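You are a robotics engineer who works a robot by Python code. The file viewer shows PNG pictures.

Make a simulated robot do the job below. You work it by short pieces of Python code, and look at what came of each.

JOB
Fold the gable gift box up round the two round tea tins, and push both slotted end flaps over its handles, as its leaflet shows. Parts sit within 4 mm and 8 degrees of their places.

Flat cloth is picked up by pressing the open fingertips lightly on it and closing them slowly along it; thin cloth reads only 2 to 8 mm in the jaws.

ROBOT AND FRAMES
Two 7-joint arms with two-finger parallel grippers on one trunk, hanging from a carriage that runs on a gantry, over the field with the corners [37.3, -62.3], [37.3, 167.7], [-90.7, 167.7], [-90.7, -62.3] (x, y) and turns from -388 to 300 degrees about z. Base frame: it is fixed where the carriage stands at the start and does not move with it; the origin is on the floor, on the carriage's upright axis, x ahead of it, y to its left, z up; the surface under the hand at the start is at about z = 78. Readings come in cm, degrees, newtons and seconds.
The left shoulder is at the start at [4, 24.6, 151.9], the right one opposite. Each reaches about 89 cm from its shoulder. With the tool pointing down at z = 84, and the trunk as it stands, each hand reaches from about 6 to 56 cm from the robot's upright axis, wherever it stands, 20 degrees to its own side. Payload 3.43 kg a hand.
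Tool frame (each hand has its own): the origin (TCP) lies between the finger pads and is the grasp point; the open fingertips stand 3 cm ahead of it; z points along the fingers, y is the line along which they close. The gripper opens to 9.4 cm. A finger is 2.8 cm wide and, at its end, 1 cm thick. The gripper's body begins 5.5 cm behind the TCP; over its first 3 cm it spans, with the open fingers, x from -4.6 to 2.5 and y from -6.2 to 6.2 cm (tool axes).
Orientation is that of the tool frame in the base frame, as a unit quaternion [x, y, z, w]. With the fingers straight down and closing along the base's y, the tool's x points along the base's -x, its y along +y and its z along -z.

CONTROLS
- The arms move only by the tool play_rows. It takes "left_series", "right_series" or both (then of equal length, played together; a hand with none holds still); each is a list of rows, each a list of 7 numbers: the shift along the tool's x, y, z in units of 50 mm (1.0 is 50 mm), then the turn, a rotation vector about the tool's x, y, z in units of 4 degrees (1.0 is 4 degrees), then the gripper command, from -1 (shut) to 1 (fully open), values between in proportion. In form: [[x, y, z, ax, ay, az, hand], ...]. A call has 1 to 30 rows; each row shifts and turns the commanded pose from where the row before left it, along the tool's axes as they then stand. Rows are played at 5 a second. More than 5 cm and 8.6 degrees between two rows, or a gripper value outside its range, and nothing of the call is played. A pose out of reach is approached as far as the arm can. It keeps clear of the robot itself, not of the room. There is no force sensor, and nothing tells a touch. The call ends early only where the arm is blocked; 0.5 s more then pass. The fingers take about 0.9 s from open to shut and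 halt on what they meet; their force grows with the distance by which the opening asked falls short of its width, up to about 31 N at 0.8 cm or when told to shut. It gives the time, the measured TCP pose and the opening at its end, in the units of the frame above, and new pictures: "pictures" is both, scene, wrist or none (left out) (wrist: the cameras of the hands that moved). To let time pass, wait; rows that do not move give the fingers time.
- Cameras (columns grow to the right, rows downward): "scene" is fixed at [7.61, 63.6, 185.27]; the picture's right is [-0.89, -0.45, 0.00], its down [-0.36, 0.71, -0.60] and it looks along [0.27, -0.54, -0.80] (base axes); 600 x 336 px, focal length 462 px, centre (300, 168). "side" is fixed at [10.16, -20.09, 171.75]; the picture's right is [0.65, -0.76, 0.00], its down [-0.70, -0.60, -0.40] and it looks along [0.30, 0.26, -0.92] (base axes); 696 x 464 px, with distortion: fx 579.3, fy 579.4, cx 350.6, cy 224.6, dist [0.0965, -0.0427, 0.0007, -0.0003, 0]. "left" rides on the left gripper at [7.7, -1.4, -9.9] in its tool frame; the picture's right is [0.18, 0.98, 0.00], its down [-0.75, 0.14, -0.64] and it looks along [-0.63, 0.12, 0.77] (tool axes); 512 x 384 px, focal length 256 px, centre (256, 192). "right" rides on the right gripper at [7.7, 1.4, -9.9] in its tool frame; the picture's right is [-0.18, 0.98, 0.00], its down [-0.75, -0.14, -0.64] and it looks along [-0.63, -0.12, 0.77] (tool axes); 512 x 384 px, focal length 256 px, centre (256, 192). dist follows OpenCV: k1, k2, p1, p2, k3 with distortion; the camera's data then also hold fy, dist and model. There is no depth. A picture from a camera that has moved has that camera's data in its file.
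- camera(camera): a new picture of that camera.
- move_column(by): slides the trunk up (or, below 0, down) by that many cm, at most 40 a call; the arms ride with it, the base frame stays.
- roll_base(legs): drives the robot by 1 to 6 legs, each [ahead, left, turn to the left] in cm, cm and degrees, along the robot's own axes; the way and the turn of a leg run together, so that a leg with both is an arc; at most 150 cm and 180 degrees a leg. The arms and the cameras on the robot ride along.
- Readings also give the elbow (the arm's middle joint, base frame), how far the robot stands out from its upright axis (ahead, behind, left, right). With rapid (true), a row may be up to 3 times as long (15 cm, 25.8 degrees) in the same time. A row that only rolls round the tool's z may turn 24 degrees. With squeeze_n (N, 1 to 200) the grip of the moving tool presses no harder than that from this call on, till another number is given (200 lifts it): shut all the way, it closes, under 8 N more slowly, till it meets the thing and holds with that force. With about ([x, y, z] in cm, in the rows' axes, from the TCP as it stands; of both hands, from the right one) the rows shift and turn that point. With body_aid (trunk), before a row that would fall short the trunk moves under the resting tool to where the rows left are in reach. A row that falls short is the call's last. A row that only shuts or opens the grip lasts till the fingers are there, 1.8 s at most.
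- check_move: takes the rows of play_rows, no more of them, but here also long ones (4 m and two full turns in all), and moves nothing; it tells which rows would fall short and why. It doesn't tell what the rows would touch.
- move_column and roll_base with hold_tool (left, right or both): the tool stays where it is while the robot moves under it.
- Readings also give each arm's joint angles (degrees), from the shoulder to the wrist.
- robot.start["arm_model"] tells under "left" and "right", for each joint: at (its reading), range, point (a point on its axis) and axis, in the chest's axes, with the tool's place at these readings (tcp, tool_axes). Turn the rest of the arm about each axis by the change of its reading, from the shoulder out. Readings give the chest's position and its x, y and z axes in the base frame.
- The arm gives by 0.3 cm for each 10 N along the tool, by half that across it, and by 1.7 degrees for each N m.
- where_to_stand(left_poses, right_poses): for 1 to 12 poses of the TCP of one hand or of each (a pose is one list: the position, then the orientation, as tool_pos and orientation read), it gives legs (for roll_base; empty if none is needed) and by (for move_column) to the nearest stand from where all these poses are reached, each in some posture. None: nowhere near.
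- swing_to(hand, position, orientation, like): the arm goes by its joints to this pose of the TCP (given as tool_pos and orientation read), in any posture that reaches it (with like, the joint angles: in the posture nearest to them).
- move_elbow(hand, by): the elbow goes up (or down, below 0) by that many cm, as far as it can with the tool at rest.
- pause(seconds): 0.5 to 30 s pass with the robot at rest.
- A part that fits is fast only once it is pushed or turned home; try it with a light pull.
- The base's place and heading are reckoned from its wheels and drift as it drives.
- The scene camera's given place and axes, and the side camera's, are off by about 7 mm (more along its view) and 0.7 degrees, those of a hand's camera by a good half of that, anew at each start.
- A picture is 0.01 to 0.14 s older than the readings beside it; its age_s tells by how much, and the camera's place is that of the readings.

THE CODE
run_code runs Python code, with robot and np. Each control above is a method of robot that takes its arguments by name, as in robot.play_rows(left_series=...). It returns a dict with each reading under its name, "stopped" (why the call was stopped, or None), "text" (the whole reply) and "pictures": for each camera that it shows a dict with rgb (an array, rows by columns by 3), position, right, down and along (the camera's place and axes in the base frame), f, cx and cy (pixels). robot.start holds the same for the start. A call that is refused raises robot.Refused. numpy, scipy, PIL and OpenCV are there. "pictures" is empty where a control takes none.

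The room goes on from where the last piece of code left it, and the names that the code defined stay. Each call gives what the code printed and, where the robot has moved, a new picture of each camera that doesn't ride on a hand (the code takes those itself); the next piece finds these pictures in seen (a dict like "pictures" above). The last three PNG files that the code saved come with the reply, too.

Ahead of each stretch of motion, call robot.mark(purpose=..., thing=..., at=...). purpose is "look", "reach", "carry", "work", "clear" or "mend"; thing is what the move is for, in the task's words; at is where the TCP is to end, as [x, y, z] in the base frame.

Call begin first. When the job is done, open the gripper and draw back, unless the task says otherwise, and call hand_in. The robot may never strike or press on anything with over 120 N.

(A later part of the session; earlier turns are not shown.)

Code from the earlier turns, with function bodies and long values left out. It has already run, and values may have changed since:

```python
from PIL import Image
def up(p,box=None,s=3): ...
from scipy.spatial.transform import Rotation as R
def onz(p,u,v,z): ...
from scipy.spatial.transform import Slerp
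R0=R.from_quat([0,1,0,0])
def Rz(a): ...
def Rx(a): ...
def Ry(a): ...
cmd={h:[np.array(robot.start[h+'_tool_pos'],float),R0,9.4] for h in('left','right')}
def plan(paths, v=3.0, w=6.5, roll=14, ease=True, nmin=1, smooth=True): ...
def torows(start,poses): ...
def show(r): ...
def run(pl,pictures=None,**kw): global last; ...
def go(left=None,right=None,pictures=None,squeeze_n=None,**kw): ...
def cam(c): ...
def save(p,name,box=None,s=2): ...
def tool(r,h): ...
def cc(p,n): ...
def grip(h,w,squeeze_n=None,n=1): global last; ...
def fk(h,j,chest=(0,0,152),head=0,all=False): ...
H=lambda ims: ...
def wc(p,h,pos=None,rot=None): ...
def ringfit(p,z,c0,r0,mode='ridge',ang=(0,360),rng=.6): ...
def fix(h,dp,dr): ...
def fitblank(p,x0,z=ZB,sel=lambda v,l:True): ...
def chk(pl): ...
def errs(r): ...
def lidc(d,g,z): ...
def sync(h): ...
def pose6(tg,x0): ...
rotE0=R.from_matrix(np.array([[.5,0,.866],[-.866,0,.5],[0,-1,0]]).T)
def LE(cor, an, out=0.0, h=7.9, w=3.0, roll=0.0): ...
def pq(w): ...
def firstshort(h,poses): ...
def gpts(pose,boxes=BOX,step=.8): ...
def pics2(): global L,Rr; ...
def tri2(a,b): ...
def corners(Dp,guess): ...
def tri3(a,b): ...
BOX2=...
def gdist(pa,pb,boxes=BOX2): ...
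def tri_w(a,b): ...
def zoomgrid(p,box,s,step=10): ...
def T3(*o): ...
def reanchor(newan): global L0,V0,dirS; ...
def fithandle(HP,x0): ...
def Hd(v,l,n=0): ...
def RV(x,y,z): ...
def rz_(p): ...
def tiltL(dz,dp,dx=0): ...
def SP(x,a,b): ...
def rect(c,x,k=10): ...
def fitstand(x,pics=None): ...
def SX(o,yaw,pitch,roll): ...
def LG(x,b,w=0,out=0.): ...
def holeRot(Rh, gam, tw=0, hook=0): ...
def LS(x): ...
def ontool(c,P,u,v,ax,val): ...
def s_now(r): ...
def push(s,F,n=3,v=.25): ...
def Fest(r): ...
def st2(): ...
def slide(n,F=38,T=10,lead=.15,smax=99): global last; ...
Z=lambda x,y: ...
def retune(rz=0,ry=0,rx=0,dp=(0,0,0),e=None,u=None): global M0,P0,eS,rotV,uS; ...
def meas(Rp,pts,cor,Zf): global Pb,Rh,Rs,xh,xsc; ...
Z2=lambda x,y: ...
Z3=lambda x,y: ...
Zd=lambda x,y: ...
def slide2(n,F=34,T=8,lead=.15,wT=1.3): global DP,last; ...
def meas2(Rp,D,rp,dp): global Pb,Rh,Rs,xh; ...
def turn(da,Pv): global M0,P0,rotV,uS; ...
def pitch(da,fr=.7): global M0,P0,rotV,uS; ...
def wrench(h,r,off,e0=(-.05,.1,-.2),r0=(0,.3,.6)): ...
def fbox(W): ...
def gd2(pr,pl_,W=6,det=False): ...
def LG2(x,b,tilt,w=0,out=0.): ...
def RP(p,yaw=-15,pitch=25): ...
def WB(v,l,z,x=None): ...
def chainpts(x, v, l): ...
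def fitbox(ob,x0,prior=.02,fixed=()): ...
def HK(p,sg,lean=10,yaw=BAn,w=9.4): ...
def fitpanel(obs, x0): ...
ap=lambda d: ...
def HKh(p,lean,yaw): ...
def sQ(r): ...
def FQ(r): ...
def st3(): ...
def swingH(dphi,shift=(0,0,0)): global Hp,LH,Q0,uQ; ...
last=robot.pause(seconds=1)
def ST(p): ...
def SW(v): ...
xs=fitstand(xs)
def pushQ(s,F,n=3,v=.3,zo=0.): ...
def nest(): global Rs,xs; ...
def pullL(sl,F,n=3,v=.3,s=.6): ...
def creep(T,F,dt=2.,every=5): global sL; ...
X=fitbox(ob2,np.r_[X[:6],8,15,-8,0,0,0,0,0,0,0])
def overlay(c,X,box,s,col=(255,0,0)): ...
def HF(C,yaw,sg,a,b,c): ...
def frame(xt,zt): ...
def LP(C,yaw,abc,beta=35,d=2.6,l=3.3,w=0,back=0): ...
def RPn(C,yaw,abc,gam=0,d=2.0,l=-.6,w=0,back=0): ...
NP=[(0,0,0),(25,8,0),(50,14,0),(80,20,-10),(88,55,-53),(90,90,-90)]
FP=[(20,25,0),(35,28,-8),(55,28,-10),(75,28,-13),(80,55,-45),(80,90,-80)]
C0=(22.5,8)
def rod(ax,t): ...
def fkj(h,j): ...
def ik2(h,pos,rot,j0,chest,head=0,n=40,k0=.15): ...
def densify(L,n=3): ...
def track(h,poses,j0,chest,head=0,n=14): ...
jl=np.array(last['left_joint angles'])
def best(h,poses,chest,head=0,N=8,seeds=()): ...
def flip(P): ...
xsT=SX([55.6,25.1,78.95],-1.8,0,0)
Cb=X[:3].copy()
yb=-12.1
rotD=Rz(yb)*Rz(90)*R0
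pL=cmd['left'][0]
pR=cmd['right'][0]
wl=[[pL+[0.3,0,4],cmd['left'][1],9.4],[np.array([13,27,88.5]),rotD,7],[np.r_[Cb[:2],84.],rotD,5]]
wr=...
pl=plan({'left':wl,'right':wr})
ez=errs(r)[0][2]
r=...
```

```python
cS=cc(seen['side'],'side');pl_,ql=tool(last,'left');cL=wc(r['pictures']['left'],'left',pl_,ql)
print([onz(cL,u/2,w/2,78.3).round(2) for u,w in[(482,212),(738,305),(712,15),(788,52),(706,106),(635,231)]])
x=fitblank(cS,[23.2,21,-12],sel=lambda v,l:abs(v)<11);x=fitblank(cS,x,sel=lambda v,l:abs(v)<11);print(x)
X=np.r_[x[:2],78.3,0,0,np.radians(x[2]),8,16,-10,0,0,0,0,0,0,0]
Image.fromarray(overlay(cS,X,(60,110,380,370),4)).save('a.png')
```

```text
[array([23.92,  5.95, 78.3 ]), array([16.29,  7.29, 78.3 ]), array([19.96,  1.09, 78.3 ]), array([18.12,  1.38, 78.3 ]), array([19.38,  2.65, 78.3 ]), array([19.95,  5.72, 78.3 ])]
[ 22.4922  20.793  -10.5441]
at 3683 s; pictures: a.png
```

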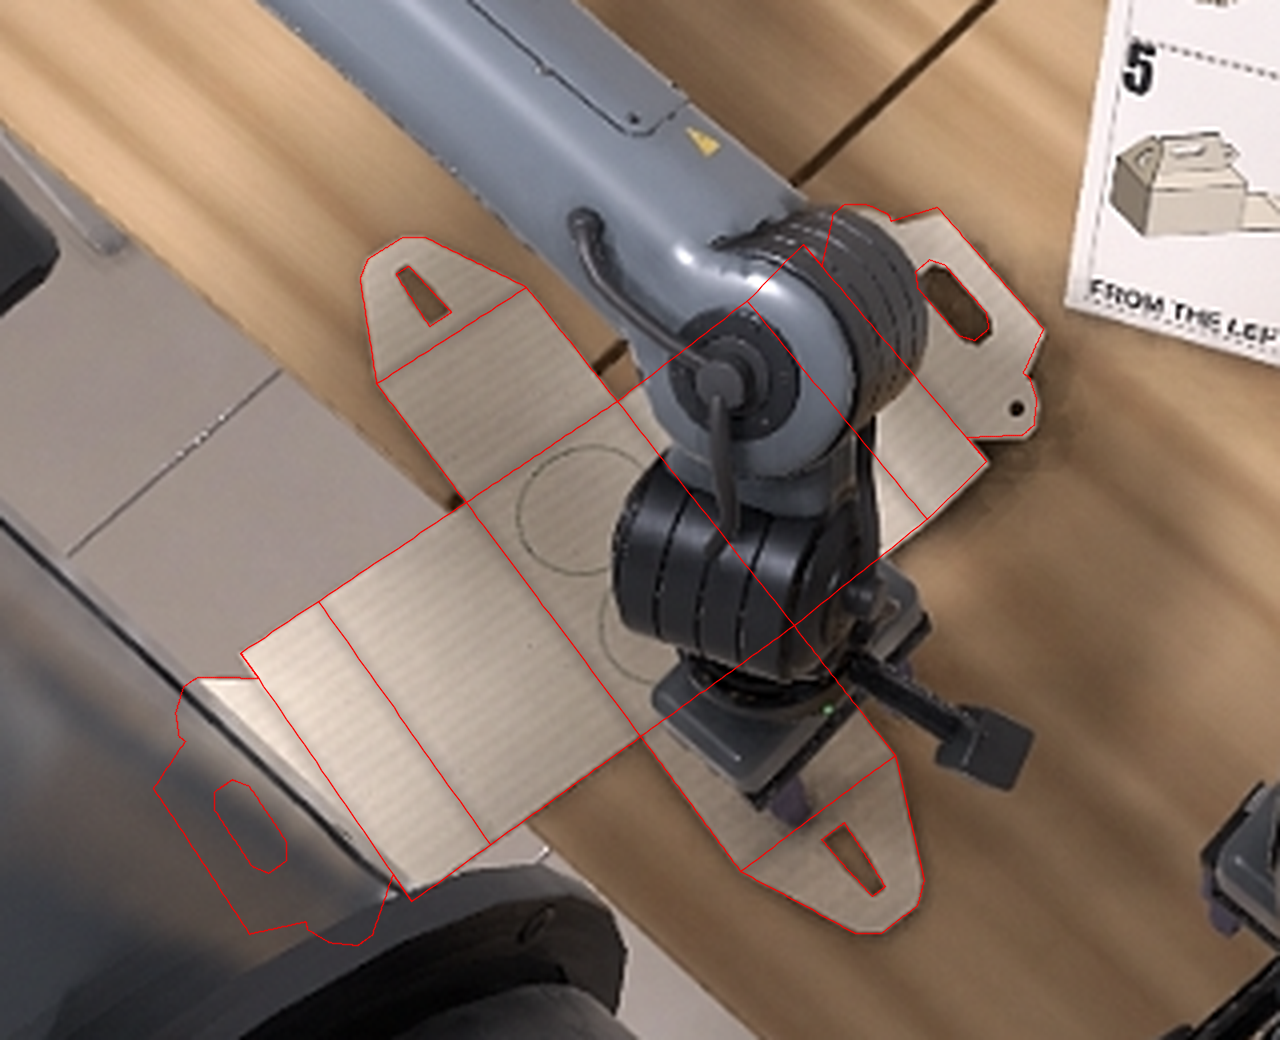

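```python
def onB(c,yaw,v,l,z): return np.r_[np.array(c[:2])+Rz(yaw).apply([v,l,0])[:2],z]
rD=lambda y:Rz(y)*Rz(90)*R0
robot.mark(purpose='mend',thing='box blank',at=[22.5,4.3,80.85])
r=go(left=[[np.array([22.3,10,82.1]),rD(-3),5],[onB(x,x[2],0,-4.6,82.1),rD(x[2]),5],[onB(x,x[2],0,-4,81.5),rD(x[2]),5]],v=2)
r=go(left=[[onB(x,x[2],0,-4,80.85),rD(x[2]),5]],v=.3)
r=go(left=[[onB([22.3,14.5],-6,0,-4,80.85),rD(-6),5],[onB([22.5,8.3],0,0,-4,80.85),rD(0),5]],v=1.1,pictures='wrist')
save(r['pictures']['left'],'c.png',None,2)
```

```text
left [21.93 16.86 81.62] err [ 0.1698 -0.0005  0.12  ] rot err [-0.1 -0.4  0.2] w 4.93 j [46.6, 28.0, -111.5, 100.8, -51.2, -44.8, -126.0]
right [ 26.17 -14.94  93.94] err [ 0.17  0.06 -0.06] rot err [0.1 0.7 0.6] w 8.43 j [-26.8, -11.1, 8.3, 124.1, -42.5, -98.8, 29.1]
t 3685.3 stopped None chest [0.12, 5.81, 143.14]
left [21.86 16.86 81.13] err [ 0.0998 -0.0005  0.28  ] rot err [-0.1  0.1  0.2] w 4.96 j [46.4, 27.6, -111.6, 99.8, -50.8, -44.2, -126.5]
right [ 26.19 -14.91  93.93] err [ 0.19  0.09 -0.07] rot err [0.1 0.7 0.6] w 8.43 j [-26.8, -11.0, 8.3, 124.1, -42.5, -98.8, 29.2]
t 3686.3 stopped None chest [0.13, 5.83, 143.16]
left [22.56  4.39 81.18] err [0.06 0.09 0.33] rot err [ 0.1  0.1 -0.2] w 4.93 j [41.3, 8.2, -103.2, 84.3, -62.1, -45.6, -109.8]
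right [ 26.41 -14.87  93.95] err [ 0.41  0.13 -0.05] rot err [0.1 0.7 0.6] w 8.43 j [-26.8, -11.1, 8.3, 124.1, -42.5, -98.8, 29.2]
t 3689.4 stopped None chest [0.3, 5.91, 143.14]
at 3689 s; pictures: scene, side, c.png
```

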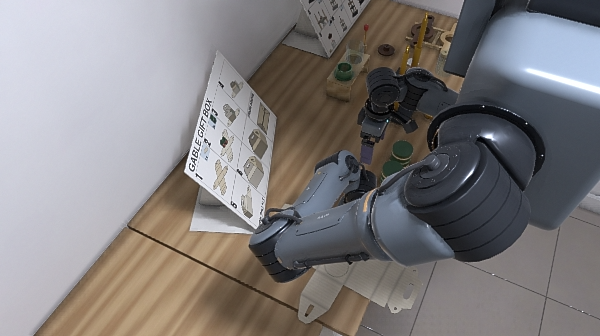

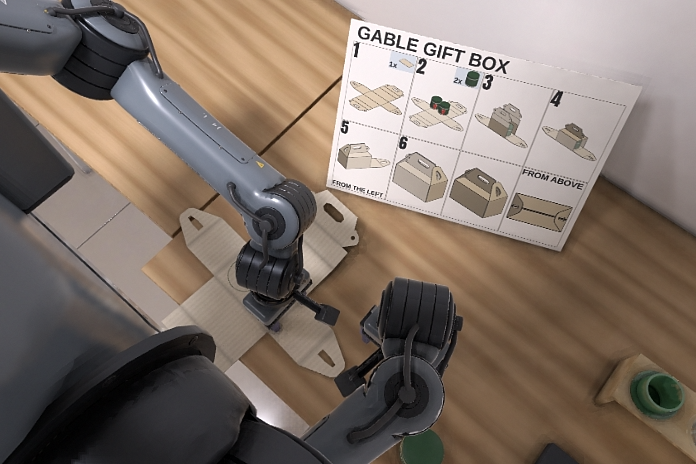

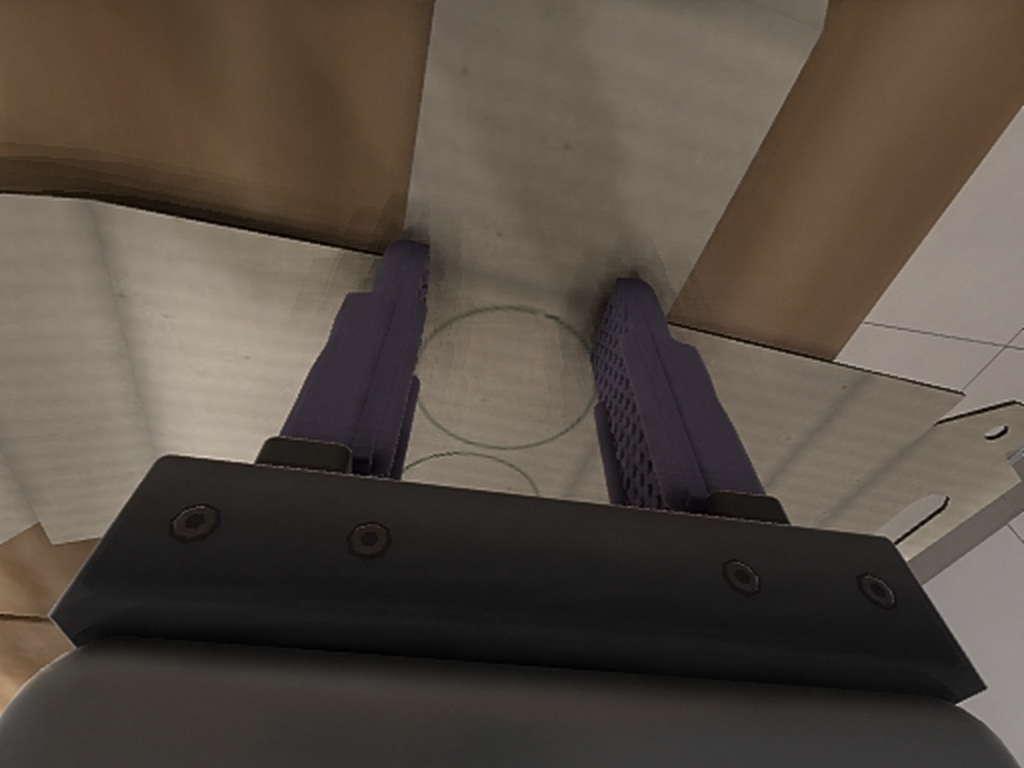

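```python
xs=fitstand(xs)
hv=LG(xs,12,3.5,10.8)
p0=cmd['left'][0];q0=cmd['left'][1];sl=Slerp([0,1],R.concatenate([q0,hv[1]]))
wl=[[p0+[0,.3,4],q0,4.5],[np.array([32,18,91.]),sl(.45),3.5],[hv[0]+[-3.5,1,1],sl(.9),3.5],hv]
pl=plan({'left':wl},v=3.5,w=7.5)
print(hv[0],min(gpts(P,BOX2)[:,2].min() for P in pl['left'][3:]))
if chk(pl):
    robot.mark(purpose='mend',thing='leaflet stand',at=hv[0].tolist())
    r=run(pl)
    r=robot.move_column(by=-13,hold_tool='both');last=r;show(r)
    save(cam('left'),'c.png',None,2)
```

```text
stand [43.9  14.75 78.97] yaw/pitch/roll [23.2  0.5  0.1] med 0.05
[47.5733 22.0626 89.2222] 84.18067090480913
17 every row is in reach
left [47.63 22.19 89.26] err [0.0567 0.1274 0.0378] rot err [-0.2  0.1 -0.1] w 3.59 j [23.4, 34.0, -68.6, 53.3, 3.1, 59.3, -112.8]
right [ 26.24 -15.07  93.92] err [ 0.24 -0.07 -0.08] rot err [0.1 0.7 0.6] w 8.43 j [-26.8, -11.0, 8.3, 124.1, -42.5, -98.8, 29.2]
t 3693.2 stopped None chest [0.29, 5.86, 143.16]
left [47.61 22.19 89.25] err [0.0367 0.1274 0.0278] rot err [-0.   0.   0.1] w 3.59 j [23.4, 34.1, -68.6, 53.4, 3.1, 59.1, -112.9]
right [ 26.24 -15.08  93.92] err [ 0.24 -0.08 -0.08] rot err [0.1 0.7 0.6] w 8.43 j [-26.8, -11.0, 8.3, 124.1, -42.5, -98.8, 29.2]
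t 3693.6 stopped None chest [0.28, 5.71, 143.16]
at 3694 s; pictures: scene, side, c.png
```

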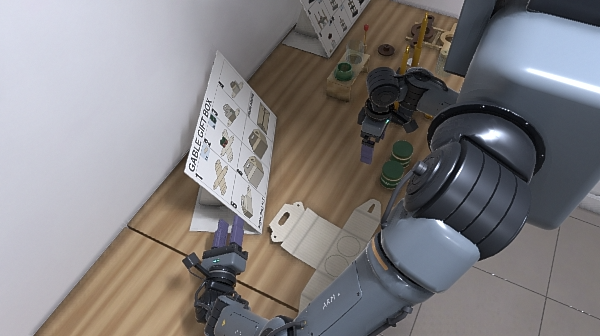

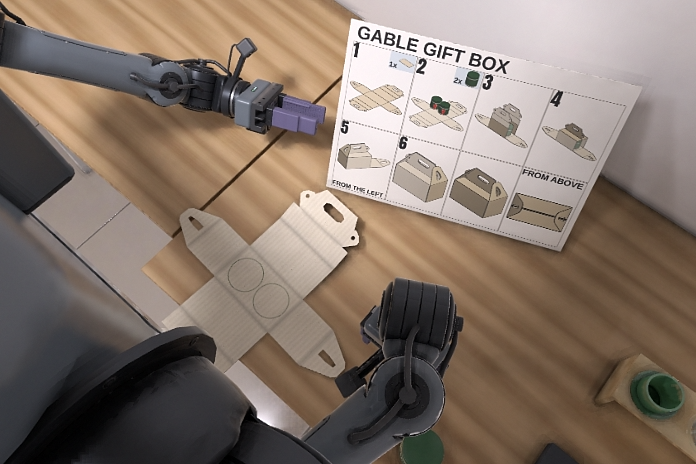

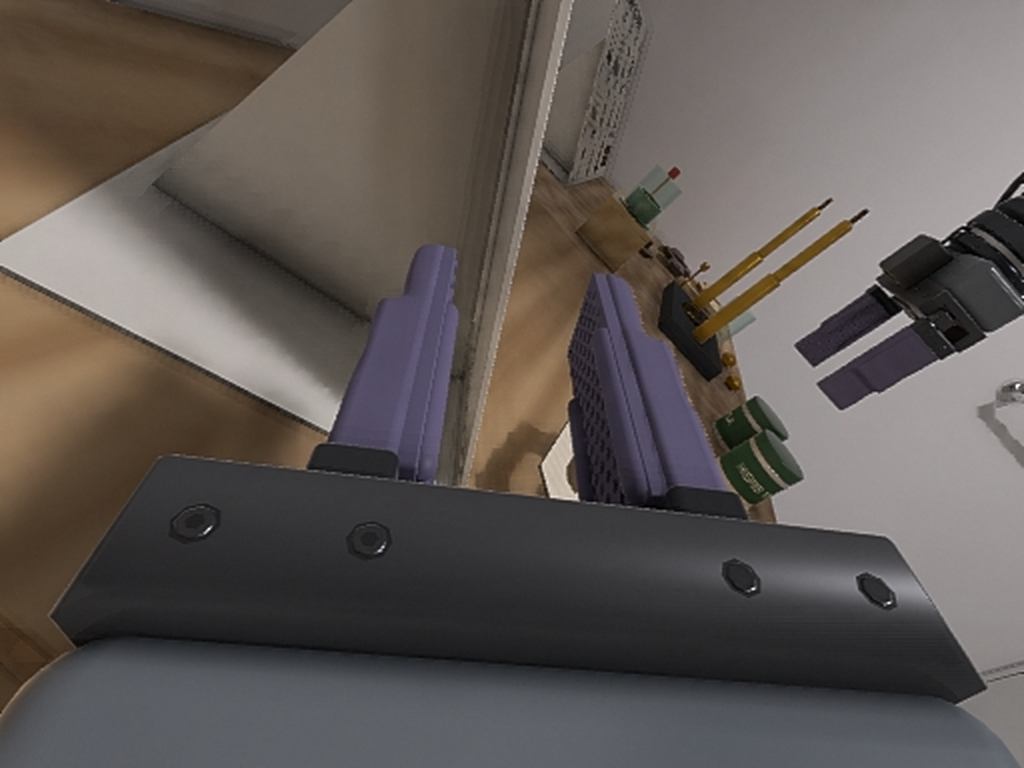

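```python
print(r['text'])
def SXI(t):
    c=np.array([73.1,-6.5,0]);return None
def interpS(a,b,t): return a+(b-a)*t
Ps=[LG(xs,12,3.5,2.3)]+[LG(interpS(xs,np.r_[xsT[:2],xs[2],xs[3:5],xsT[5]],t),12,0,2.3) for t in np.linspace(.1,1,10)]
print(robot.check_move(left_series=torows(cmd['left'],Ps))['text'])
print(robot.where_to_stand(left_poses=[list(P[0])+list(P[1].as_quat()) for P in Ps[::2]]))
```

```text
time: 3693.6
left_tool_pos: [47.61, 22.19, 89.25]
left_orientation: [0.673, -0.22, 0.467, 0.53]
left_gripper_width: 3.59
left_joint angles: [23.4, 34.1, -68.6, 53.4, 3.1, 59.1, -112.9]
left_elbow: [16.91, 46.83, 116.37]
right_tool_pos: [26.24, -15.08, 93.92]
right_orientation: [-0.005, 1.0, 0.001, -0.006]
right_gripper_width: 8.43
right_joint angles: [-26.8, -11.0, 8.3, 124.1, -42.5, -98.8, 29.2]
right_elbow: [-7.82, -12.51, 112.12]
right hand out of reach, approached as far as the arm can: row 1
trunk travel left (down, up): [-66.3, 11.8]
robot x, y, heading: [0.51, 5.89, -0.1]
stands out: [51.3, 15.1, 48.7, 31.3]
chest position: [0.28, 5.71, 143.16]
chest axes: [[1.0, -0.0028, 0.0], [0.0028, 1.0, 0.0], [0.0, 0.0, 1.0]]
left hand would fall short: row 5, 6, 7, 8, 9, 10, 11 (row 5: the arm is stretched; short by 1.2 cm and 2.0 degrees; the last pose is in reach with the trunk moved by -30.0 cm; with body_aid the robot looks for a place from which the rows are in reach)
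{'stopped': None, 'text': 'legs: [[7.5, 0.0, 0.0]]\nby: -30.0', 'legs': [[7.5, 0.0, 0.0]], 'by': -30.0, 'pictures': {}}
at 3694 s; pictures: scene, side
```

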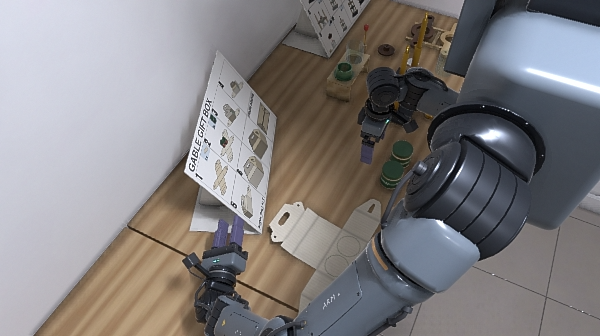

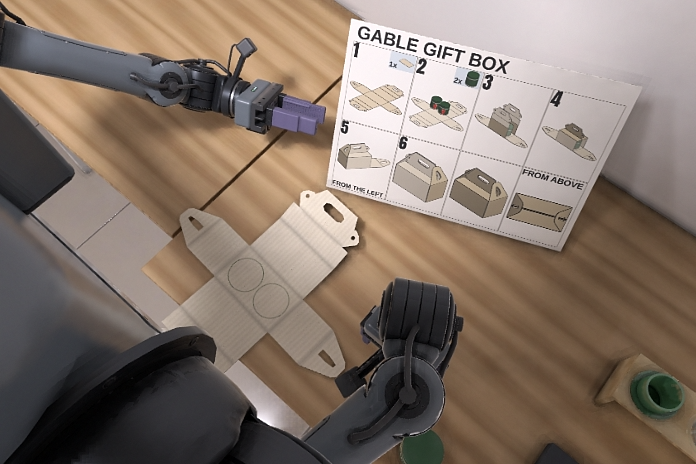

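```python
def ride(r0,r1,hs):
    # the hands in hs rode with the trunk
    c0,c1=np.array(r0['chest position']),np.array(r1['chest position'])
    for h in hs: cmd[h][0]=cmd[h][0]+c1-c0
robot.mark(purpose='mend',thing='leaflet stand',at=cmd['left'][0].tolist())
r0=last;r=robot.roll_base(legs=[[10,0,0]],hold_tool='left');last=r;ride(r0,r,['right']);show(r)
r0=last;r=robot.move_column(by=-7,hold_tool='left');last=r;ride(r0,r,['right']);show(r)
print(robot.check_move(left_series=torows(cmd['left'],Ps+[LG(xsT,12,3,10.8)]))['text'])
save(cam('left'),'c.png',None,2)
```

```text
left [47.72 21.97 89.26] err [ 0.1467 -0.0926  0.0378] rot err [ 0. -0.  0.] w 3.59 j [11.6, 43.9, -68.6, 71.8, 9.4, 53.3, -116.0]
right [ 36.27 -15.05  93.98] err [ 0.19 -0.23  0.12] rot err [0.1 0.7 0.5] w 8.43 j [-27.7, -8.2, 5.1, 124.8, -34.4, -98.4, 25.1]
t 3697.0 stopped None chest [10.36, 5.89, 143.02]
left [47.77 22.   89.27] err [ 0.1967 -0.0626  0.0478] rot err [ 0. -0.  0.] w 3.59 j [10.8, 53.8, -66.8, 89.3, 9.6, 44.8, -113.5]
right [ 36.36 -15.03  86.94] err [ 0.32 -0.18  0.05] rot err [0.1 0.7 0.5] w 8.43 j [-27.8, -8.2, 5.1, 124.9, -34.2, -98.5, 25.0]
t 3698.8 stopped None chest [10.32, 5.86, 136.05]
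every row is in reach
at 3699 s; pictures: scene, side, c.png
```

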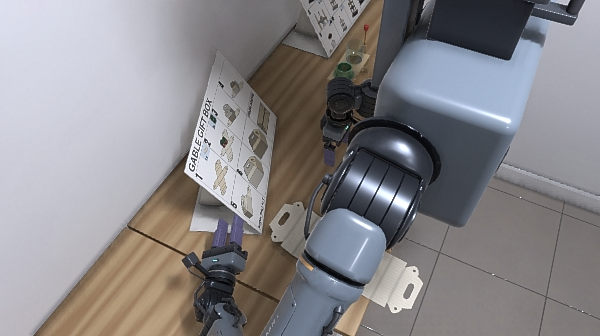

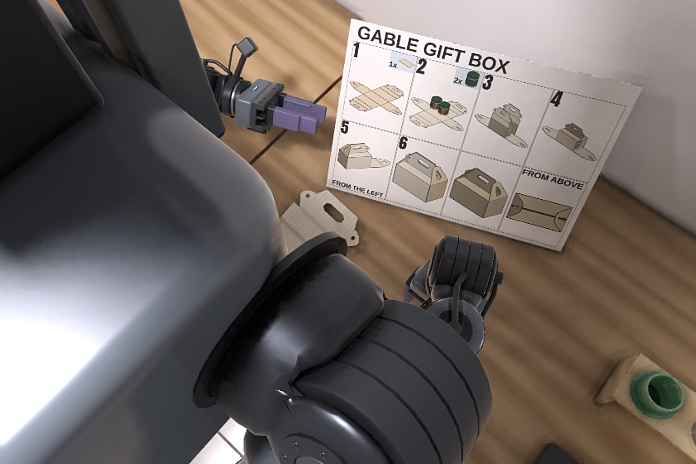

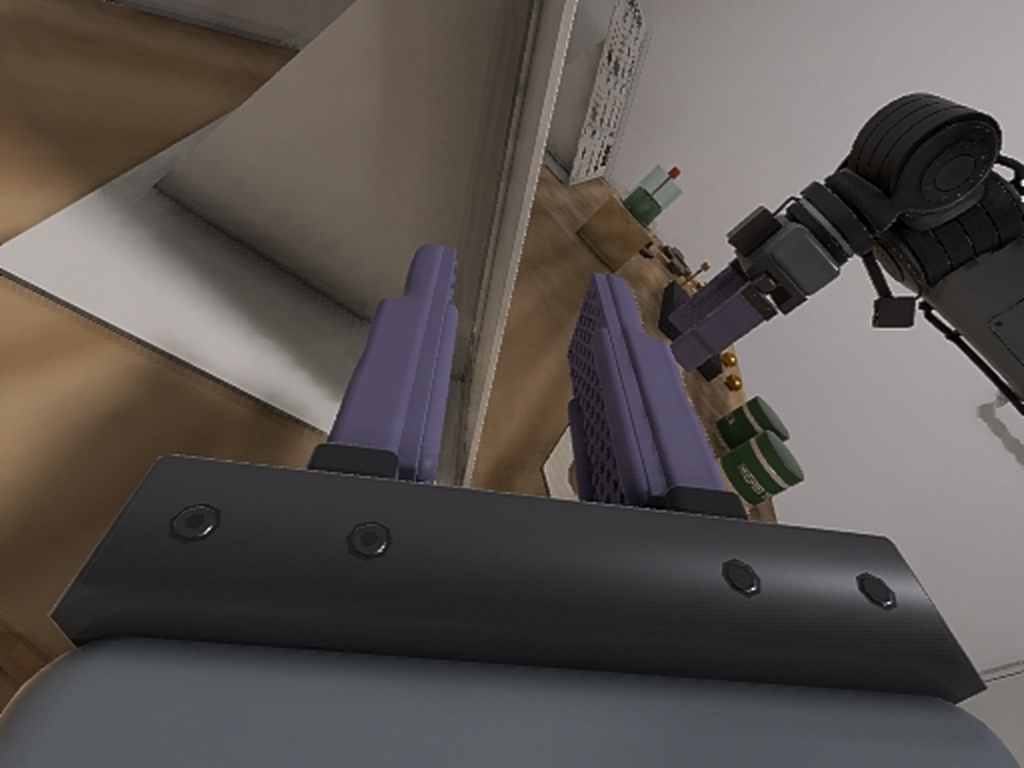

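```python
g=LG(xs,12,3.5,2.3)
robot.mark(purpose='mend',thing='leaflet stand',at=g[0].tolist())
r=go(left=[g],v=2.2)
r=grip('left',0)
def XS(t):
    x=xs.copy();x[:2]=xs[:2]+(xsT[:2]-xs[:2])*t;f=min(1,t+.25*t*(1-t))
    x[3:]=(Rz((-1.8-23.2)*f)*R.from_rotvec(xs[3:])).as_rotvec();return x
wl=[LG(XS(t),12,0,2.3) for t in(.25,.5,.75,1)]
robot.mark(purpose='mend',thing='leaflet stand',at=wl[-1][0].tolist())
r=go(left=wl,v=.8,w=1.6)
x2=fitstand(XS(1))
```

```text
left [50.89 14.23 89.18] err [-0.0275 -0.0181 -0.0239] rot err [ 0. -0.  0.] w 3.59 j [16.1, 44.4, -68.7, 86.9, 6.2, 37.3, -115.4]
right [ 36.36 -15.04  86.91] err [ 0.32 -0.19  0.02] rot err [0.1 0.7 0.5] w 8.43 j [-27.8, -8.2, 5.1, 124.9, -34.2, -98.5, 25.0]
t 3700.9 stopped None chest [10.32, 5.86, 136.05]
left [51.1  14.35 89.31] err [0.1825 0.1019 0.1061] rot err [ 0.1 -0.2 -0.1] w 0.7 j [16.1, 44.4, -68.7, 86.9, 6.3, 37.3, -115.5]
right [ 36.36 -15.04  86.91] err [ 0.32 -0.19  0.02] rot err [0.1 0.7 0.5] w 8.43 j [-27.8, -8.2, 5.1, 124.9, -34.2, -98.5, 25.0]
t 3701.9 stopped None chest [10.32, 5.86, 136.05]
left [61.91 21.61 89.23] err [ 0.1595 -0.0697  0.0261] rot err [ 0.2  0.  -0. ] w 0.7 j [47.0, 29.4, -89.3, 39.8, -11.6, 80.5, -113.6]
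right [ 36.34 -15.04  86.9 ] err [ 0.3  -0.19  0.01] rot err [0.1 0.7 0.5] w 8.43 j [-27.8, -8.1, 5.0, 124.9, -34.2, -98.4, 25.0]
t 3706.2 stopped None chest [10.31, 5.86, 136.05]
stand [55.5  24.99 79.06] yaw/pitch/roll [-1.7  0.8 -0.1] med 0.11
at 3706 s; pictures: scene, side
```

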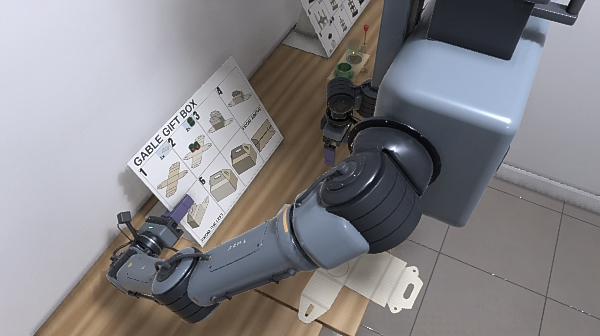

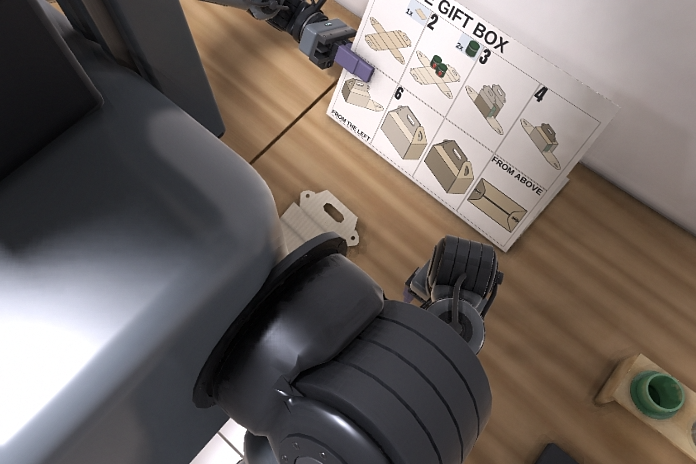

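```python
xs=x2
robot.mark(purpose='clear',thing='leaflet stand',at=[48,37,93])
r=grip('left',3.0)
a=LG(XS(1),12,3.0,11.3)
wl=[a,[np.array([56,35,91.]),a[1],3.0],[np.array([46,38,94.]),Rx(25)*a[1],3.0]]
pl=plan({'left':wl},v=3)
if chk(pl):
    r=run(pl)
    r0=last;r=robot.roll_base(legs=[[-10,0,0]]);last=r;ride(r0,r,['left','right']);show(r)
    xs=fitstand(xs)
    print(r['right_elbow'],r['left_elbow'])
```

```text
left [61.93 21.61 89.25] err [ 0.1795 -0.0697  0.0461] rot err [0.2 0.1 0. ] w 3.01 j [47.0, 29.4, -89.3, 39.8, -11.6, 80.5, -113.6]
right [ 36.36 -15.04  86.91] err [ 0.32 -0.19  0.02] rot err [0.1 0.7 0.5] w 8.43 j [-27.8, -8.2, 5.1, 124.9, -34.2, -98.4, 25.0]
t 3706.9 stopped None chest [10.32, 5.86, 136.05]
13 left hand would fall short: row 2, 3, 4 (row 2: the arm is stretched; short by 0.9 cm and 3.0 degrees; another posture of the arm reaches the last pose; with body_aid the robot looks for a place from which the rows are in reach)
at 3707 s; pictures: scene, side
```

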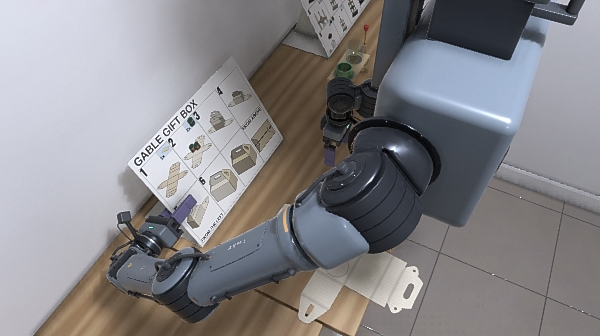

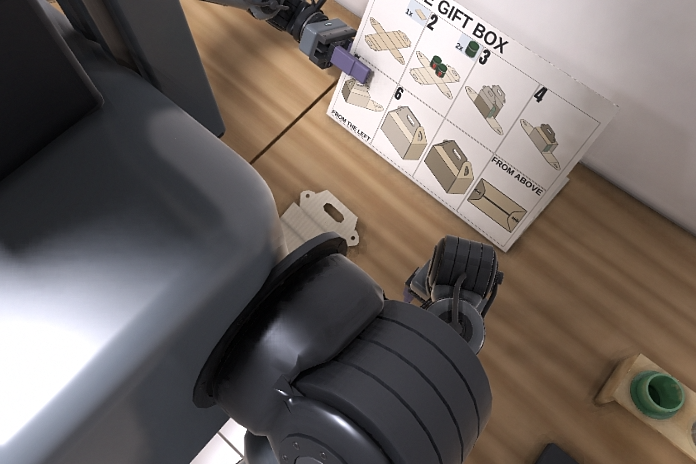

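```python
def outP(o,ang,w):
    a=LG(XS(1),12,w,o);ax=a[1].apply([1,0,0]);return [a[0],R.from_rotvec(np.radians(ang)*ax)*a[1],w]
a=outP(11.3,25,5.5);print(a[1].apply([0,0,1]))
wl=[outP(6,10,5.5),a,[np.array([56,33,91.]),a[1],5.5],[np.array([46,35,94.]),Rx(25)*a[1],5.5]]
pl=plan({'left':wl},v=3)
if chk(pl):
    r=run(pl)
    r0=last;r=robot.roll_base(legs=[[-10,0,0]]);last=r;ride(r0,r,['left','right']);show(r)
    xs=fitstand(xs)
    print(r['right_elbow'],r['left_elbow'])
```

```text
[-0.0837 -0.9729 -0.2156]
14 every row is in reach
left [46.18 35.22 94.07] err [0.18 0.22 0.07] rot err [-0.1 -0.1 -0. ] w 5.53 j [54.7, 73.8, -90.5, 98.9, -41.8, 36.6, -130.9]
right [ 36.37 -15.05  86.91] err [ 0.33 -0.2   0.02] rot err [0.1 0.7 0.5] w 8.43 j [-27.8, -8.3, 5.1, 125.0, -34.2, -98.5, 24.9]
t 3710.1 stopped None chest [10.23, 5.81, 135.9]
left [36.19 35.29 94.16] err [0.23 0.17 0.05] rot err [-0.3 -0.1 -0.2] w 5.53 j [54.7, 73.7, -90.5, 98.7, -41.9, 36.8, -130.9]
right [ 26.15 -15.11  86.75] err [ 0.15 -0.38 -0.25] rot err [0.1 0.7 0.5] w 8.43 j [-27.8, -8.2, 5.1, 125.0, -34.2, -98.6, 24.9]
t 3711.5 stopped None chest [0.19, 5.93, 136.01]
stand [55.54 25.   78.98] yaw/pitch/roll [-1.8  0.5 -0. ] med 0.11
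[-8.89, -14.15, 105.15] [14.71, 62.06, 128.52]
at 3712 s; pictures: scene, side
```

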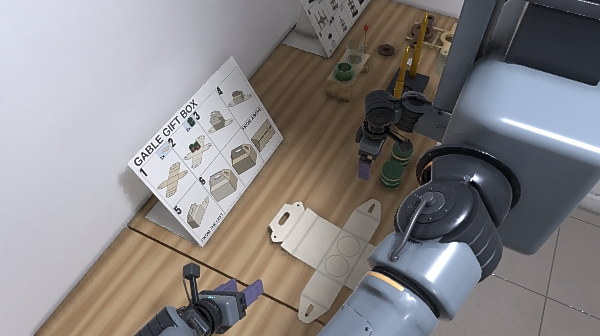

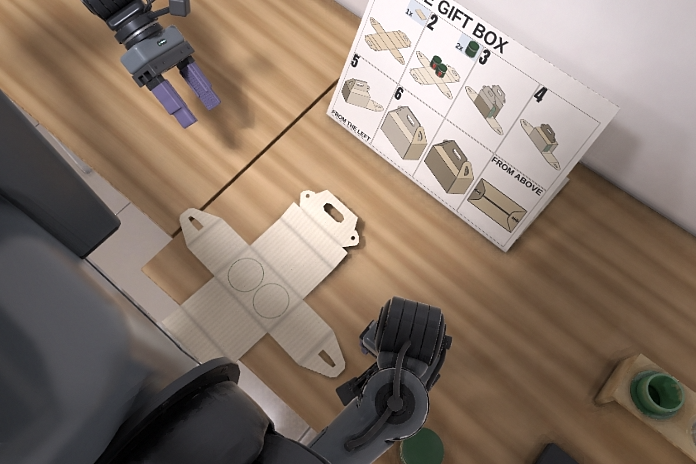

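```python
D=cam('side');cS=cc(D,'side');cC=cc(cam('scene'),'scene')
x=np.array([22.4,9.6,-1])
for i in range(2): x=fitblank(cS,x,sel=lambda v,l:-10<v<4.2)
print(x)
rl=ringfit(cS,78.3,onB(x,x[2],0,3.23,0)[:2],2.97);rr=ringfit(cS,78.3,onB(x,x[2],0,-3.23,0)[:2],2.97);print(rl,rr,(rl[0]+rr[0])/2)
X=np.r_[x[:2],78.3,0,0,np.radians(x[2]),8,16,-10,0,0,0,0,0,0,0]
Image.fromarray(overlay(cS,X,(130,160,410,400),4)).save('a.png')
save(D,'b.png',(320,0,630,260),4)
print('tins scene',lidc(cC,[20,-16.5],83.8),lidc(cC,[20,-24.5],83.8))
ch=np.array(last['chest position'])
for g_ in(0,10,25):
    rot=Rx(g_)*Rz(90)*R0
    Ps=[[np.array(p_,float),rot] for p_ in[(20,-16.5,92),(20,-16.5,82.5),(22.4,12.8,90),(22.4,12.8,82.6),(20,-24.5,92),(20,-24.5,82.5),(22.4,6.4,82.6)]]
    o=best('right',Ps,ch,0,8,[last['right_joint angles']])
    for k in o[:3]: print(g_,k[2].round(0),k[3].round(0),k[1][0].round(0),k[1][3].round(0))
```

```text
[22.366  10.7879 -4.503 ]
(array([22.6218, 13.9646]), np.float64(2.952), 0.02) (array([22.1011,  7.5741]), np.float64(2.947), 0.029) [22.3614 10.7693]
tins scene [ 19.6852 -16.6815   3.2117] [ 19.8528 -24.5957   2.9867]
0 [0. 0. 0. 0. 0. 0. 0.] [ 5. 21. 14. 15.  6. 21. 15.] [  69.   53. -115.  139.  -70.  -40.   81.] [  61.   -6. -115.   92.  -69.  -30.   99.]
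0 [0. 0. 0. 0. 0. 0. 0.] [ 4. 21.  8. 20.  5. 15. 20.] [ -29.   34.  -33.  140.   50. -101.  -95.] [ -0.   5. -66.  99.  22. -95. -46.]
0 [0. 0. 0. 0. 0. 0. 0.] [ 4. 21.  8. 20.  5. 15. 20.] [ -29.   33.  -33.  140.   50. -101.  -95.] [ -0.   5. -66.  99.  22. -95. -46.]
10 [0. 0. 0. 0. 0. 0. 0.] [ 5. 21. 16. 22.  7. 23. 19.] [ 37.  68. -81. 139. -64. -37.  56.] [  53.    6. -107.   98.  -62.  -39.   85.]
10 [0. 0. 0. 0. 0. 0. 0.] [ 5.  7. 15. 23.  7.  3. 20.] [ -37.    9.  -13.  139.   48. -102. -121.] [-11.   0. -58. 101.  46. -85. -80.]
25 [0. 0. 0. 0. 0. 0. 0.] [ 8. 25. 17. 35. 12. 28. 34.] [-14.  72. -29. 136. -53. -23.  31.] [ 24.  22. -78. 104. -49. -48.  42.]
25 [0. 0. 0. 0. 0. 0. 0.] [ 8. 24. 17. 35. 12. 28. 34.] [ -4.  76. -41. 136. -48. -22.  32.] [ 24.  22. -78. 104. -49. -48.  42.]
25 [0. 0. 0. 0. 0. 0. 0.] [ 8. 24. 18. 36. 12. 28. 33.] [ 15.  79. -63. 136. -43. -21.  33.] [ 26.  22. -81. 104. -48. -47.  44.]
at 3712 s; pictures: a.png, b.png
```

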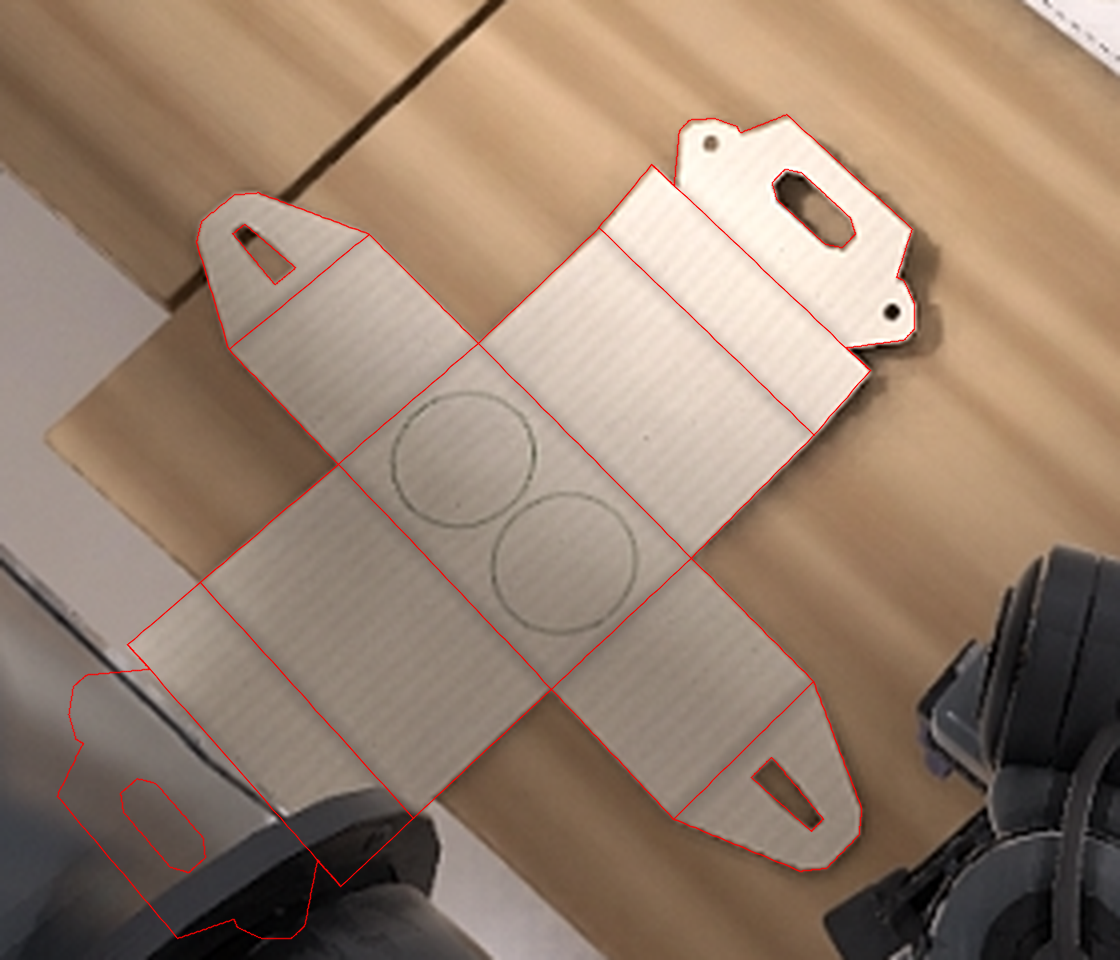

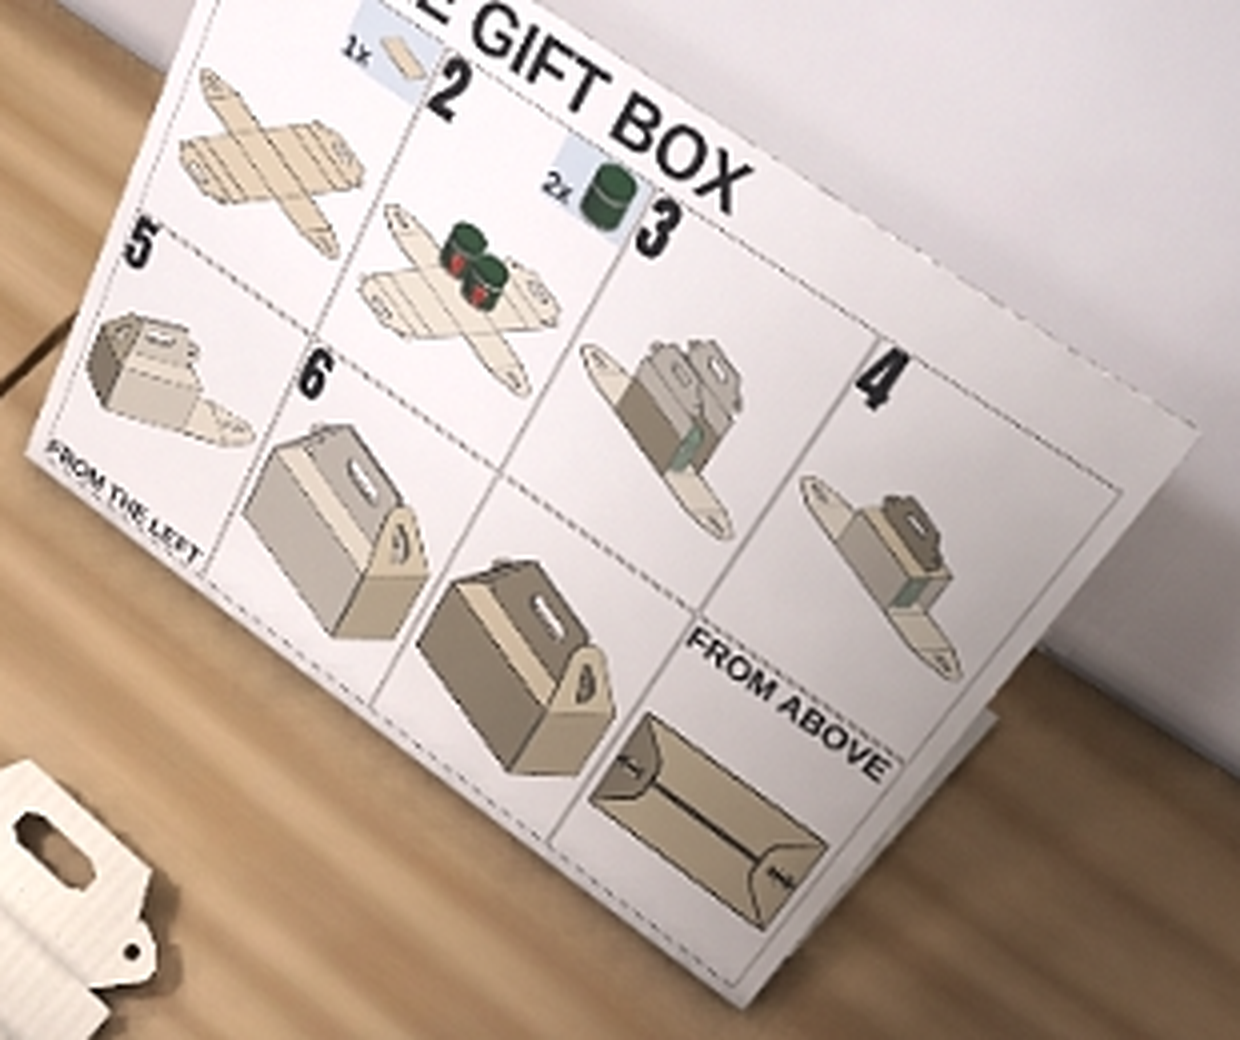

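```python
sync('right');cmd['right'][1]=R.from_rotvec(np.radians([.1,.6,.5]))*R0;cmd['right'][0]=np.array(last['right_tool_pos'])
BC=np.array([22.36,10.78]);BA=-4.55
rotT=Rz(BA)*Rx(25)*Rz(90)*R0;zT=rotT.apply([0,0,1])
t1=np.array([19.9,-16.55,82.5])
sl=Slerp([0,1],R.concatenate([cmd['right'][1],rotT]))
wr=[[np.array([26,-17,90.5]),sl(.3),8.4],[t1-9*zT+[1.5,0,0],sl(.9),8.4],[t1-7.5*zT,rotT,8.4]]
pl=plan({'right':wr});chk(pl)
pl2=plan({'right':wr+[[t1,rotT,8.4],[t1+[0,3,4],rotT,8.4],[np.array([22.6,14,85]),rotT,8.4],[np.array([22.6,14,82.6]),rotT,8.4]]});chk(pl2)
js,e,mg=track('right',pl2['right'],last['right_joint angles'],ch);print(js[::3].round(0),e.max(),mg.round(0))
```

```text
16 every row is in reach
30 right hand would fall short: row 16, 17, 26, 27, 28, 29, 30 (row 16: the arm would meet the robot's body; short by 1.2 cm and 0.0 degrees; another posture of the arm reaches the last pose; with body_aid the robot looks for a place from which the rows are in reach)
[[ -29.    6.  -10.  127.    9.  -97.   -1.]
 [ -31.    0.   -5.  133.   20.  -98.  -37.]
 [ -30.   -3.   -3.  133.   45. -100.  -82.]
 [ -30.   -8.    5.  133.   54. -105. -119.]
 [ -30.  -14.   13.  133.   52. -112. -144.]
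 [ -27.  -21.   16.  122.   59. -105. -168.]
 [ -33.  -17.    1.  127.   66. -102. -161.]
 [ -35.  -21.  -15.  124.   70.  -90. -155.]
 [ -37.  -13.  -23.  118.   -3.  -79.  -72.]
 [ -25.   -4.  -33.  110.  -17.  -76.  -41.]] 1.6642004787710907 [17. 15. 13. 11. 11. 11. 11. 11. 11. 10.  7.  5.  3.  2.  4.  2.  0.  3.  6.  6.  5.  2.  0.  3. 10. 15. 17. 19. 20. 22.]
at 3712 s; pictures: scene, side
```

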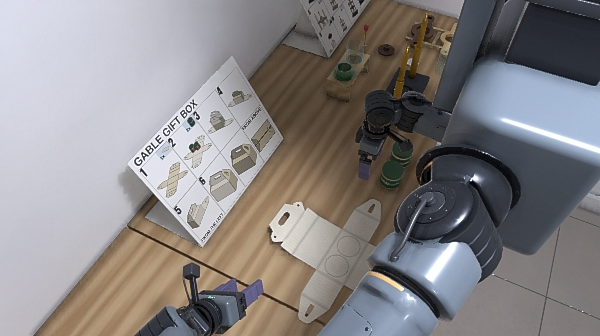

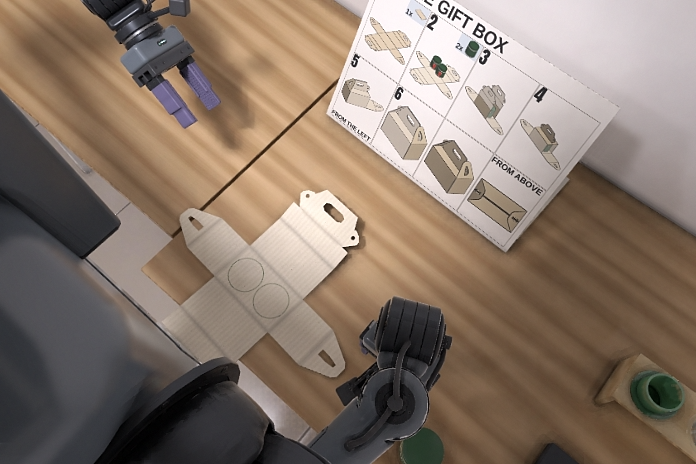

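```python
robot.mark(purpose='reach',thing='tea tin',at=(t1-7.5*zT).tolist())
r=robot.move_elbow(hand='right',by=17);last=r;show(r);print(r['right_elbow'],r['text'][-400:])
pl=plan({'right':wr});chk(pl)
pl2=plan({'right':wr+[[t1,rotT,8.4],[t1+[0,3,4],rotT,8.4],[np.array([22.6,14,85]),rotT,8.4],[np.array([22.6,14,82.6]),rotT,8.4]]});chk(pl2)
```

```text
left [36.22 35.29 94.18] err [0.26 0.17 0.07] rot err [-0.2 -0.2 -0.2] w 5.53 j [54.7, 73.7, -90.5, 98.7, -41.9, 36.8, -130.9]
right [ 26.18 -15.11  86.77] err [0.03 0.   0.02] rot err [ 0.   0.1 -0. ] w 8.43 j [-27.8, -8.2, 5.1, 125.0, -34.2, -98.5, 24.9]
t 3712.0 stopped None chest [0.19, 5.93, 136.01]
[-8.89, -14.15, 105.15] .43
right_joint angles: [-27.8, -8.2, 5.1, 125.0, -34.2, -98.5, 24.9]
right_elbow: [-8.89, -14.15, 105.15]
right hand out of reach, approached as far as the arm can: row 1
trunk travel left (down, up): [-59.2, 18.9]
robot x, y, heading: [0.19, 5.71, -0.2]
stands out: [44.0, 15.5, 62.9, 31.1]
chest position: [0.19, 5.93, 136.01]
chest axes: [[1.0, -0.0043, 0.0], [0.0043, 1.0, 0.0], [0.0, 0.0, 1.0]]
16 every row is in reach
30 right hand would fall short: row 16, 17, 26, 27, 28, 29, 30 (row 16: the arm would meet the robot's body; short by 1.2 cm and 0.0 degrees; another posture of the arm reaches the last pose; with body_aid the robot looks for a place from which the rows are in reach)
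at 3712 s; pictures: scene, side
```

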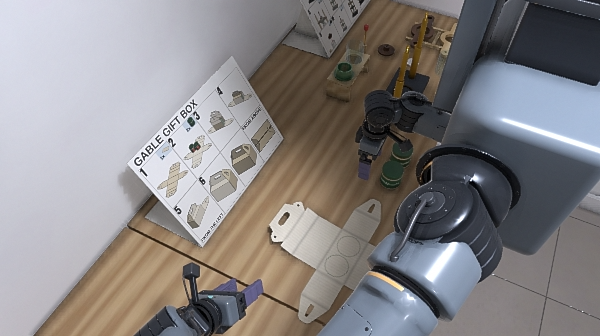

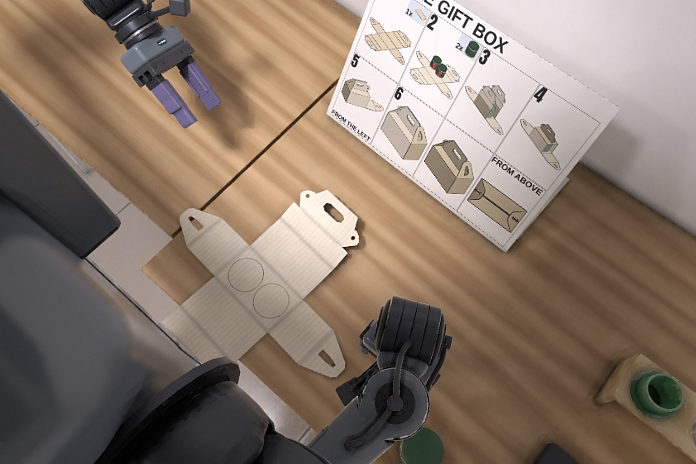

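```python
j0=np.array(last['right_joint angles'])
for hov,gam in [((24,-17,91),25),((26,-12,91),20),((22,-19.5,90),25)]:
  rot=Rz(BA)*Rx(gam)*Rz(90)*R0
  for seed in([-14,60,-29,136,-53,-23,31],[10,55,-55,130,-50,-40,40],[-25,40,-20,130,-55,-50,20]):
    j1,e=ik2('right',np.array(hov,float),rot,seed,ch,0,30,k0=.02)
    o=[]
    for t in np.linspace(0,1,11):
        p,r_,pts=fk('right',j0+(j1-j0)*t,ch,0,True);G=gpts([p,r_],BOX2)
        o.append([*p,G[:,2].min(),G[:,1].min(),*pts[3]])
    o=np.array(o);print(hov,j1.round(0),'e%.1f'%e,'x',o[:,0].round(0),'y',o[:,1].round(0),'zmin',o[:,3].round(0),'ymin',o[:,4].min().round(0),'elbow',o[-1,5:].round(0))
```

```text
(24, -17, 91) [ -9.  67. -28. 130. -57. -22.  34.] e0.0 x [26. 30. 33. 35. 35. 35. 34. 33. 30. 27. 24.] y [-15. -15. -15. -14. -13. -12. -12. -12. -13. -14. -17.] zmin [84. 85. 86. 87. 88. 88. 88. 88. 88. 88. 88.] ymin -31.0 elbow [  5. -49. 121.]
(24, -17, 91) [  7.  74. -49. 131. -48. -20.  36.] e0.0 x [26. 31. 35. 37. 38. 37. 36. 33. 31. 27. 24.] y [-15. -14. -12. -10.  -9.  -7.  -7.  -8. -10. -13. -17.] zmin [84. 86. 87. 89. 90. 90. 90. 89. 88. 88. 88.] ymin -31.0 elbow [  8. -51. 125.]
(24, -17, 91) [-16.  59. -16. 130. -66. -24.  31.] e0.0 x [26. 29. 32. 33. 34. 34. 33. 32. 30. 27. 24.] y [-15. -16. -16. -15. -15. -14. -14. -14. -14. -15. -17.] zmin [84. 84. 85. 86. 87. 87. 87. 87. 87. 87. 88.] ymin -31.0 elbow [  2. -47. 118.]
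(26, -12, 91) [ 13.  58. -47. 129. -68. -32.  48.] e0.0 x [26. 31. 35. 37. 38. 38. 36. 34. 32. 29. 26.] y [-15. -13. -11.  -9.  -6.  -5.  -4.  -4.  -5.  -8. -12.] zmin [84. 86. 88. 90. 91. 92. 91. 91. 90. 88. 88.] ymin -26.0 elbow [ 11. -46. 117.]
(26, -12, 91) [ 19.  60. -55. 129. -64. -31.  49.] e0.0 x [26. 32. 36. 38. 39. 38. 37. 34. 32. 29. 26.] y [-15. -13. -10.  -7.  -5.  -3.  -2.  -3.  -5.  -8. -12.] zmin [84. 86. 89. 91. 92. 93. 92. 91. 90. 89. 88.] ymin -26.0 elbow [ 12. -47. 118.]
(26, -12, 91) [ 10.  56. -43. 129. -70. -32.  47.] e0.0 x [26. 31. 35. 37. 38. 37. 36. 34. 32. 29. 26.] y [-15. -13. -11.  -9.  -7.  -5.  -4.  -5.  -6.  -8. -12.] zmin [84. 86. 88. 89. 90. 91. 91. 90. 89. 88. 88.] ymin -26.0 elbow [ 10. -46. 116.]
(22, -19.5, 90) [-19.  73. -24. 130. -49. -19.  28.] e0.0 x [26. 29. 32. 33. 34. 34. 32. 31. 28. 25. 22.] y [-15. -16. -16. -16. -15. -15. -15. -15. -16. -17. -19.] zmin [84. 84. 85. 86. 86. 86. 86. 86. 86. 86. 87.] ymin -34.0 elbow [  3. -51. 124.]
(22, -19.5, 90) [  2.  79. -50. 130. -40. -17.  31.] e0.0 x [26. 31. 34. 36. 37. 36. 34. 32. 29. 26. 22.] y [-15. -14. -13. -11. -10.  -9.  -9. -10. -12. -15. -20.] zmin [84. 85. 87. 88. 89. 89. 88. 88. 87. 86. 87.] ymin -34.0 elbow [  6. -52. 127.]
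(22, -19.5, 90) [-29.  59.  -6. 129. -65. -22.  24.] e0.0 x [26. 28. 30. 31. 31. 31. 31. 29. 27. 25. 22.] y [-15. -16. -17. -18. -18. -18. -18. -17. -18. -18. -20.] zmin [84. 84. 84. 84. 85. 85. 85. 85. 86. 86. 87.] ymin -34.0 elbow [ -2. -47. 119.]
at 3712 s; pictures: none, as the robot has not moved
```

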